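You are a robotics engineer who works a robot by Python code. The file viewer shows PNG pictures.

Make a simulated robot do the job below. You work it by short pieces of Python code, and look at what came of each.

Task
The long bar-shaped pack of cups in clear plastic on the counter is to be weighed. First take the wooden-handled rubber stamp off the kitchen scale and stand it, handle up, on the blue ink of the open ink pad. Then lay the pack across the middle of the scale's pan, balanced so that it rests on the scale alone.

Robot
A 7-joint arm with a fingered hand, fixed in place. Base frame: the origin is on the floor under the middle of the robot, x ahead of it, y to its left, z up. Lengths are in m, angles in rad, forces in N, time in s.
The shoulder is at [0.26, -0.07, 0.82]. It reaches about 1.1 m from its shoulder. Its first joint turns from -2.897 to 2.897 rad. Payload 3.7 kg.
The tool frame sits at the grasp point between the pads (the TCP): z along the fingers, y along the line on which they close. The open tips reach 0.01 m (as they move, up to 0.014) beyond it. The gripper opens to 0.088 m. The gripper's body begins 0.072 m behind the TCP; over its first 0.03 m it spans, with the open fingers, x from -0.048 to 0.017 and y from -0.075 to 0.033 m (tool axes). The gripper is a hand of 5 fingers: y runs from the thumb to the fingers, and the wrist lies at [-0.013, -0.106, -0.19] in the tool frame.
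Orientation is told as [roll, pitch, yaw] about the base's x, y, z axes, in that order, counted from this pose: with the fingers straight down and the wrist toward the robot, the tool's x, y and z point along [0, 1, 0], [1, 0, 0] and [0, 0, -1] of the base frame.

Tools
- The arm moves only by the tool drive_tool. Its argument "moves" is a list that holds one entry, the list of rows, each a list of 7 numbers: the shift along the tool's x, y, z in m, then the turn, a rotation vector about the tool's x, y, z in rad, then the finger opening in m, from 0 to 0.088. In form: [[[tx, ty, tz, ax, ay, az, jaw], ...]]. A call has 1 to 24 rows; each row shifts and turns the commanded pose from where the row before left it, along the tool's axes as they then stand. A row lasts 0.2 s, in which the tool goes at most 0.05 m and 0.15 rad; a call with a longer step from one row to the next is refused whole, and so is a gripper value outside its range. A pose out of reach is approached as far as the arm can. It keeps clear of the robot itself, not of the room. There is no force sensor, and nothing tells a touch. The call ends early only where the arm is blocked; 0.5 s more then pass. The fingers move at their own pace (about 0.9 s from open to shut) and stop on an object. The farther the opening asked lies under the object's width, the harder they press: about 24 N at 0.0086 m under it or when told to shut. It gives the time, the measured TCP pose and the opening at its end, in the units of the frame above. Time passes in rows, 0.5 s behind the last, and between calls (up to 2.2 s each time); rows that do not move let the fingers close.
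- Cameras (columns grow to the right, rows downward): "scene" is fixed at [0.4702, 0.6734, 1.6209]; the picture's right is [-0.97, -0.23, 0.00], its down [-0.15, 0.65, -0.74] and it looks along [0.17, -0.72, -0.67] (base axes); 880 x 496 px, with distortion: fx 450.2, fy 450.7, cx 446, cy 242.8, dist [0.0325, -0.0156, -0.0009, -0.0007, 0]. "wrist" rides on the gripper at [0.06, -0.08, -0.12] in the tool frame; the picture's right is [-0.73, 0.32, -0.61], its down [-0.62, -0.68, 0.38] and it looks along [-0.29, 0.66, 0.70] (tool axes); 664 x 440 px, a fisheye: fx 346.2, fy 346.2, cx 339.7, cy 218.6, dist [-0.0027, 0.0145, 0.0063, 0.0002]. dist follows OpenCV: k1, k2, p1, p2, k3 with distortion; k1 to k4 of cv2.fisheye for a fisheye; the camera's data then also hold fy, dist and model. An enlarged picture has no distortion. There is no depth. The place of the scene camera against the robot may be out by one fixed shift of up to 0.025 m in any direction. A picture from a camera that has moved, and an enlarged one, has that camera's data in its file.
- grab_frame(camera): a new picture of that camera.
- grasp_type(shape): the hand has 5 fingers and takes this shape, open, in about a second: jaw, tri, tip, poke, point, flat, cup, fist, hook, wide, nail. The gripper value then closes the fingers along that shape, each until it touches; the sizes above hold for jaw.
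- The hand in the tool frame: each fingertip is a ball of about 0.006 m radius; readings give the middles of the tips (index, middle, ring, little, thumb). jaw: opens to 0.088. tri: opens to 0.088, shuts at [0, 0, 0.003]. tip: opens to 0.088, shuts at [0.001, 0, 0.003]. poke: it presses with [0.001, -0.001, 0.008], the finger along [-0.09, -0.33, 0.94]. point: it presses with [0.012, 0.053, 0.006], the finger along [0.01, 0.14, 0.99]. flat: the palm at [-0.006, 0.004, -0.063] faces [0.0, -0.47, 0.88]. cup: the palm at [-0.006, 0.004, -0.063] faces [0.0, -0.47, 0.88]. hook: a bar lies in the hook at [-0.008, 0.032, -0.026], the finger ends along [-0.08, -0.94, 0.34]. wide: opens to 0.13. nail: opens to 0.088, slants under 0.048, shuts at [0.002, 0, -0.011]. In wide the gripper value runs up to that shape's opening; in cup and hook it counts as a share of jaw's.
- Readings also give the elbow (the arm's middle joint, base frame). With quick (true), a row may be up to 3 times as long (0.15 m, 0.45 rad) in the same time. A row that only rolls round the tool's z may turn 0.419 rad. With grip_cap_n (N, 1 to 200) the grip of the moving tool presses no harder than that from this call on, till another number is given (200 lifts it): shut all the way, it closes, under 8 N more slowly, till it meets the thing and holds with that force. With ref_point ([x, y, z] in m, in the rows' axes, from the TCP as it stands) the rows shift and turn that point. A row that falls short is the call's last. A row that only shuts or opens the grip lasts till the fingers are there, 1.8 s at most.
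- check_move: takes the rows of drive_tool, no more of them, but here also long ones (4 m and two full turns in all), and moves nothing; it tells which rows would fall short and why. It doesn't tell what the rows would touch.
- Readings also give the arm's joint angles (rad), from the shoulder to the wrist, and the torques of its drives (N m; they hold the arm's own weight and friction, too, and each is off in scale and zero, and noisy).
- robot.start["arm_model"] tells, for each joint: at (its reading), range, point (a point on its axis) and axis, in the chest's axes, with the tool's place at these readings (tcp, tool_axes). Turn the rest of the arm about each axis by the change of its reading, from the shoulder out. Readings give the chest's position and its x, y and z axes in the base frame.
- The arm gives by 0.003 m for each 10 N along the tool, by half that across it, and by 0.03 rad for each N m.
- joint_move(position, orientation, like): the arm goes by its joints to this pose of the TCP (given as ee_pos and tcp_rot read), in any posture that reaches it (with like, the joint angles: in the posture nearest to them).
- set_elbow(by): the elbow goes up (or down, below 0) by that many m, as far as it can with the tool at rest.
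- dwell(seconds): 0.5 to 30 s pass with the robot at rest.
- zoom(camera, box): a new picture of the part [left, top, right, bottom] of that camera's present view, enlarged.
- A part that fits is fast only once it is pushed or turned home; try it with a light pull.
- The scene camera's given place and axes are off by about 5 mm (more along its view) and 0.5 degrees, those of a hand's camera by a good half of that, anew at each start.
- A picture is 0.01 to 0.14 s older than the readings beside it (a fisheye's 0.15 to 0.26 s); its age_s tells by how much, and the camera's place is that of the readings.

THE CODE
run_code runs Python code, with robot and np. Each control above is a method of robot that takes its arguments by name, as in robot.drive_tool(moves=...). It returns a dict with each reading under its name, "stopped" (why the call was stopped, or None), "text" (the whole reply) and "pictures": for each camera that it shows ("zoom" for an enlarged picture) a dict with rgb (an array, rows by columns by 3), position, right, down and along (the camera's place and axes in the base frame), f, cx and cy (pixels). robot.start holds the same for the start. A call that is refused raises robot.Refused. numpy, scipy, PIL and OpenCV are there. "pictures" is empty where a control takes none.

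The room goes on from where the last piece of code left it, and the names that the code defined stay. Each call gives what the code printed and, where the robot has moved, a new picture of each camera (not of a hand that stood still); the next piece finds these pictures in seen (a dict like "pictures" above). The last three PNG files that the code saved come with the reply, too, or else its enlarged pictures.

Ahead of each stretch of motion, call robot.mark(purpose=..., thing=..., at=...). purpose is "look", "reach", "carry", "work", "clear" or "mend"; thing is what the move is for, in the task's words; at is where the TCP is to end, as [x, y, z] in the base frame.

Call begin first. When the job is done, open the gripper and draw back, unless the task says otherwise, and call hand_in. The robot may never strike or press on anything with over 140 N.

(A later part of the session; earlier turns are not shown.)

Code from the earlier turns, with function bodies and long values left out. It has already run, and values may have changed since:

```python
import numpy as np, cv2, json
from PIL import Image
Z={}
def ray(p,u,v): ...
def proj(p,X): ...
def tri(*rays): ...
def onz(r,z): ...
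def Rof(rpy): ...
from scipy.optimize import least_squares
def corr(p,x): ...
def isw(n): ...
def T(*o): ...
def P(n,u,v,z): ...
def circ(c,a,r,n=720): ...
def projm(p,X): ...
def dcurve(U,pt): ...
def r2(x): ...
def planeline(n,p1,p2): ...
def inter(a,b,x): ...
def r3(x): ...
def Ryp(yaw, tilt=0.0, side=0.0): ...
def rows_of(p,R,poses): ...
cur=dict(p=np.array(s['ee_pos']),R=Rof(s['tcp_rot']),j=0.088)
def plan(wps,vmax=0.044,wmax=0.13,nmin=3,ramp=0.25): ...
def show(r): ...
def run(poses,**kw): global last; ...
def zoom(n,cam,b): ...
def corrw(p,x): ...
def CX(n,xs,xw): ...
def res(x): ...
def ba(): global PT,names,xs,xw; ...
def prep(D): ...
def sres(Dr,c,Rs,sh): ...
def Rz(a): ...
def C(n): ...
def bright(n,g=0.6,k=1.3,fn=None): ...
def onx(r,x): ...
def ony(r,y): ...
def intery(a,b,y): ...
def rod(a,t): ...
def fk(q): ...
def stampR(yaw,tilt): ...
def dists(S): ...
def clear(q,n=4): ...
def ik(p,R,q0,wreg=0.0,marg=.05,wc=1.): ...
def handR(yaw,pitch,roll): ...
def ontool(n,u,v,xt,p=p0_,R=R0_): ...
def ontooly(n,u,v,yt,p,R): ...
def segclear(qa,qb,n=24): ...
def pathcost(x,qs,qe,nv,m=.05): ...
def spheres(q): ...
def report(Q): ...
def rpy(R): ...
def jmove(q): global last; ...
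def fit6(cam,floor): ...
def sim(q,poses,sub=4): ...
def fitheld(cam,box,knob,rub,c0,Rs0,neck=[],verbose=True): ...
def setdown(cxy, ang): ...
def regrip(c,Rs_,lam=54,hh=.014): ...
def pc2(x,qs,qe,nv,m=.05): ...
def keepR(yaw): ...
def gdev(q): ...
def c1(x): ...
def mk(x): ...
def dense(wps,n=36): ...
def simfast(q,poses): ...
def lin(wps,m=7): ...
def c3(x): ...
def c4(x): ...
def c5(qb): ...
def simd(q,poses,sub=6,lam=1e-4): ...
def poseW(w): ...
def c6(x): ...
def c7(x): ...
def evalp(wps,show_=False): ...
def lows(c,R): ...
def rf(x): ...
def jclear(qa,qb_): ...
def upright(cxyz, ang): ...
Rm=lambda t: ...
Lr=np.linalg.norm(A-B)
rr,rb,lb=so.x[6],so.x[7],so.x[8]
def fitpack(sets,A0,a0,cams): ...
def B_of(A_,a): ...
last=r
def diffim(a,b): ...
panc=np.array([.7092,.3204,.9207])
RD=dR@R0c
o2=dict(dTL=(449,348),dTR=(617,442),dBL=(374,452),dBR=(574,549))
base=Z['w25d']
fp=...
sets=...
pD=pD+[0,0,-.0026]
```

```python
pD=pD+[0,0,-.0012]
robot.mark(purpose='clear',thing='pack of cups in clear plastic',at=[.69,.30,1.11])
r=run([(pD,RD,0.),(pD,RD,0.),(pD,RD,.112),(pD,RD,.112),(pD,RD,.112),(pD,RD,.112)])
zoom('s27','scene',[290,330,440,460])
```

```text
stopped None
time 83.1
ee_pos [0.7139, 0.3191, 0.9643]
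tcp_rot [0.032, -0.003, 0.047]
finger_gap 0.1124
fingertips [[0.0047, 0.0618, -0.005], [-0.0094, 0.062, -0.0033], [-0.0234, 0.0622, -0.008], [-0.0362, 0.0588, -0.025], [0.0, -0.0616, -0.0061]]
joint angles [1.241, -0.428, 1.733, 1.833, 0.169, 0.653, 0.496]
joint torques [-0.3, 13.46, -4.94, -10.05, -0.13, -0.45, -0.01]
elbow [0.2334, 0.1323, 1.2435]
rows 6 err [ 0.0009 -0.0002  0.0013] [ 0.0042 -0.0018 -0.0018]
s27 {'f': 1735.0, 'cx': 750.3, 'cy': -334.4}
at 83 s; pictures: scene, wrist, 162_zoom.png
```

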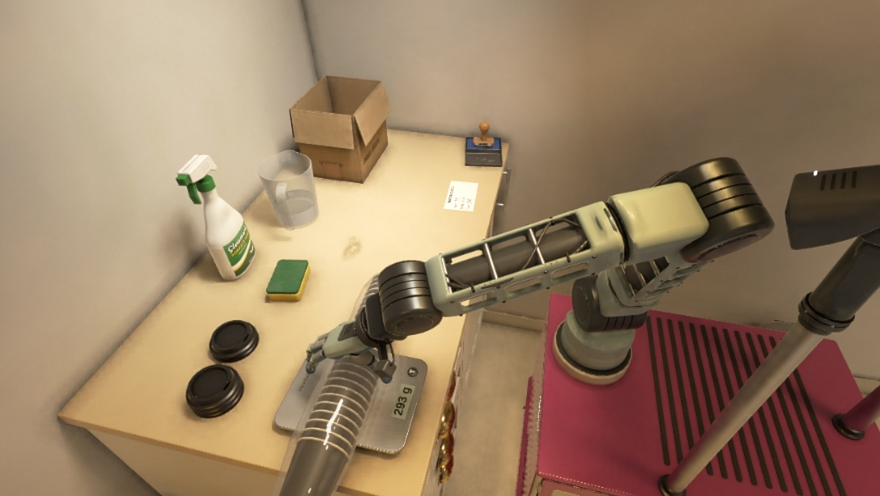

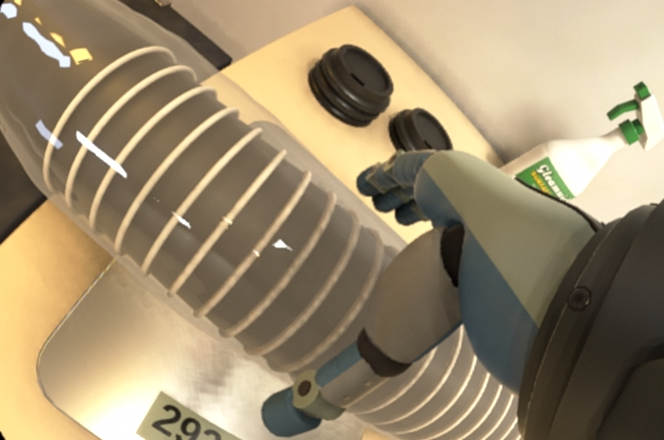

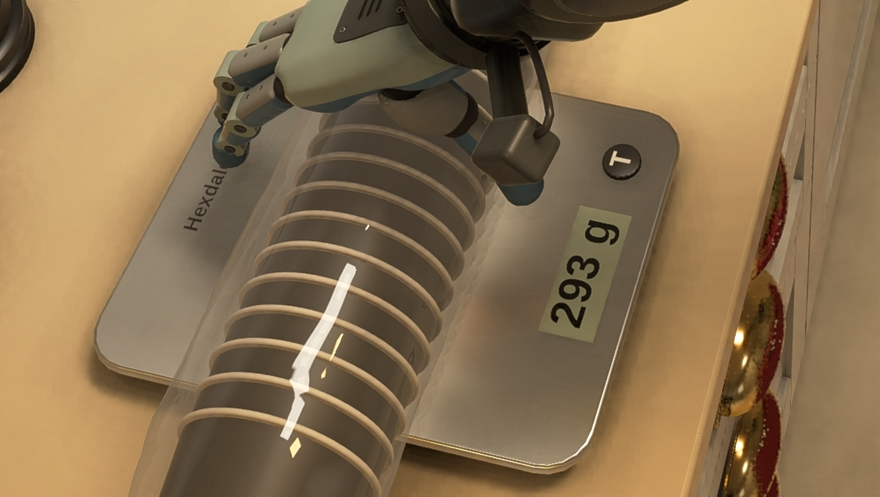

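```python
pe=np.array([.66,.17,1.14])
robot.mark(purpose='clear',thing='pack of cups in clear plastic',at=list(map(float,pe)))
ps=plan([(pD+[0,-.002,.06],RD,.125),(np.array([.70,.28,1.10]),Ryp(2),.13),(pe,Ryp(0),.13)],vmax=.04,ramp=.3)
ps=[(p,R,.13) for p,R,_ in ps]
qs_=simd(last['joint angles'],ps);print(len(ps),[fk(q)[2][3].round(2) for q in qs_[::3]])
ck=robot.check_move(moves=[rows_of(cur['p'],cur['R'],ps)])['text'];print(ck)
assert 'every row is in reach' in ck
r=run(ps)
zoom('s28','scene',[255,250,455,496])
zoom('s28pad','scene',[455,110,520,172])
```

```text
9 [array([0.23, 0.13, 1.24]), array([0.23, 0.1 , 1.26]), array([0.18, 0.05, 1.27])]
every row is in reach
fingertips at the last pose, as now bent (base frame): [[0.722, 0.175, 1.145], [0.722, 0.161, 1.144], [0.722, 0.147, 1.148], [0.719, 0.134, 1.165], [0.598, 0.17, 1.146]]
stopped None
time 85.3
ee_pos [0.6589, 0.1689, 1.1402]
tcp_rot [0.002, -0.003, -0.002]
finger_gap 0.1298
fingertips [[0.0049, 0.0707, -0.0123], [-0.0094, 0.0709, -0.01], [-0.0246, 0.0716, -0.0154], [-0.0386, 0.0657, -0.0308], [0.0006, -0.0711, -0.0131]]
joint angles [0.607, -0.379, 0.88, 1.752, 0.112, 1.007, 0.304]
joint torques [0.23, 3.12, -2.91, -10.82, -0.15, -0.42, 0.01]
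elbow [0.1574, 0.0403, 1.263]
rows 9 err [-0.0011 -0.0011  0.0002] [ 0.002 -0.003 -0.002]
s28 {'f': 917.9, 'cx': 624.3, 'cy': -14.8}
s28pad {'f': 3631.0, 'cx': 105.4, 'cy': 1066.2}
at 85 s; pictures: scene, wrist, 166_zoom.png, 167_zoom.png
```

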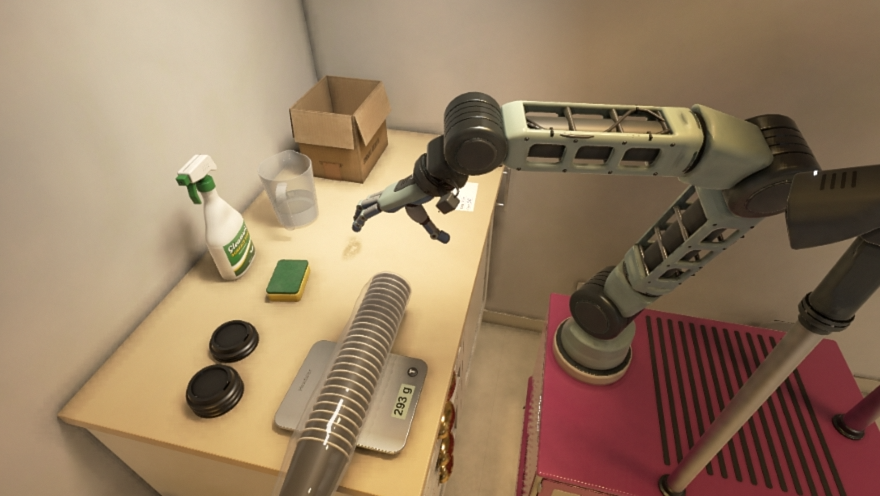

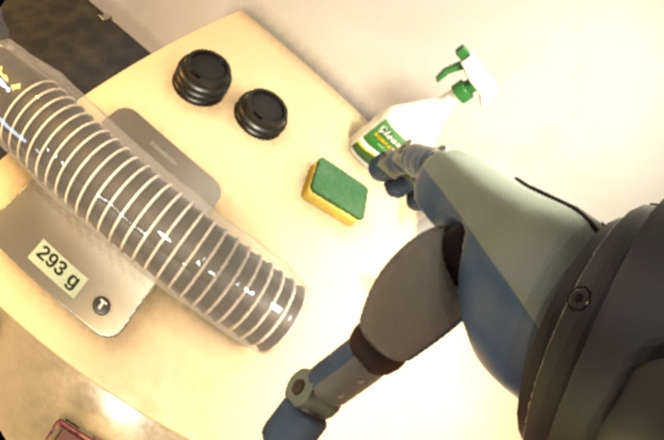

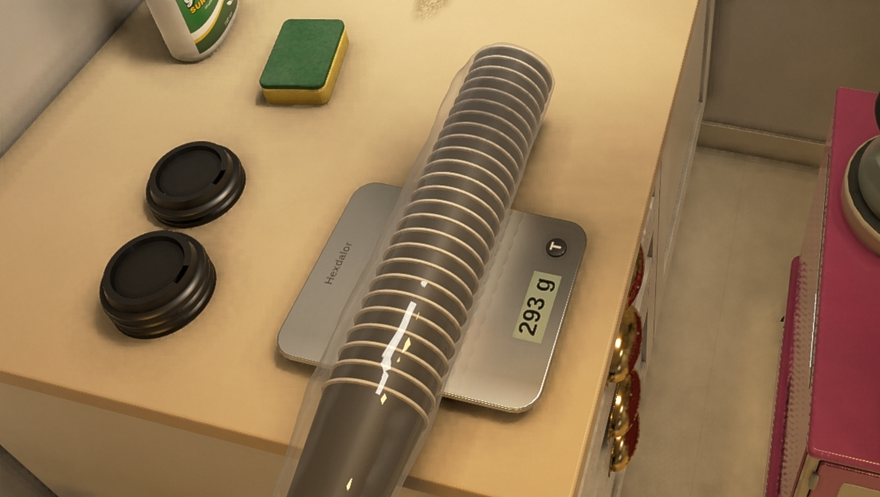

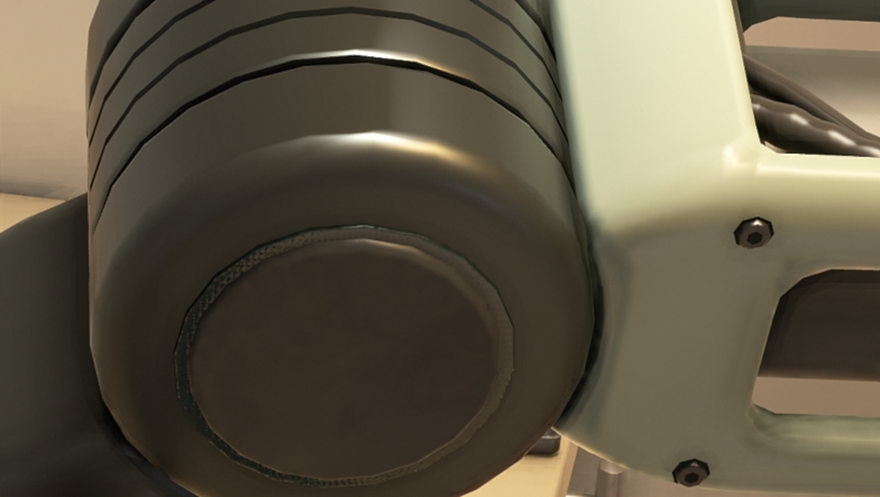

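```python
im=Z['s28']['rgb'].copy();pc=C('s28');a=np.array([.002,1,0.]);m=np.array([.708,.3215,.9607]);A_=m+a*(Lr-lb)/2
for c_ in(A_,A_-a*Lr): cv2.polylines(im,[projm(pc,circ(c_,a,rr)).astype(np.int32)],True,(255,0,0),1)
Image.fromarray(im).save('final.png')
sets=[('s28',0,[(327,385),(345,380),(380,386),(410,401),(427,418)]),('s28','far',[(480,50),(500,45),(525,51),(545,67),(553,85)])]
def f(x):
    a=np.array([x[2],1,0]);a/=np.linalg.norm(a);m=np.array([x[0],x[1],.9607]);A_=m+a*(Lr-lb)/2
    return [dcurve(projm(pc,circ(A_ if k==0 else A_-a*Lr,a,rr)),np.array(p)) for _,k,pts in sets for p in pts]
s_=least_squares(f,[.708,.3215,0],x_scale=.01);print(s_.x,s_.fun.round(1),'pan middle',panc)
```

```text
[ 0.7066  0.3224 -0.0171] [0.1 0.9 1.4 0.4 0.2 0.1 1.4 2.  2.1 1.8] pan middle [0.7092 0.3204 0.9207]
at 85 s; pictures: final.png
```

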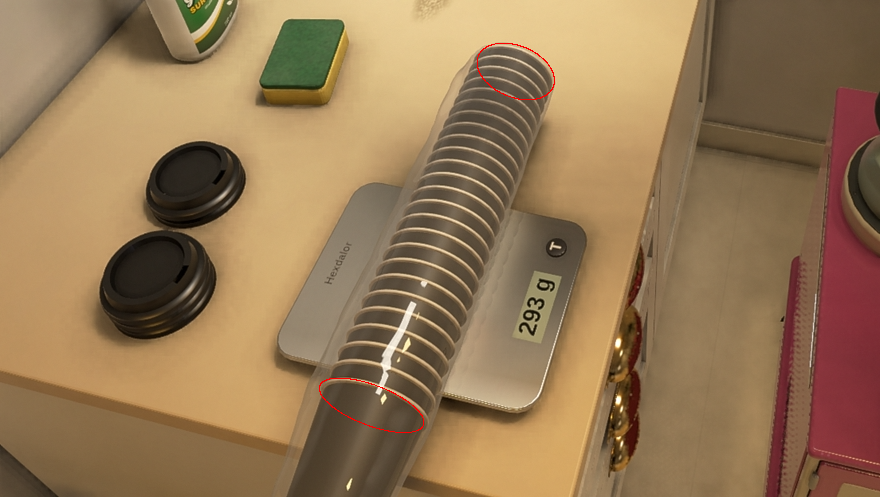

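Request:
hand_in()

```text
Handed in.
```

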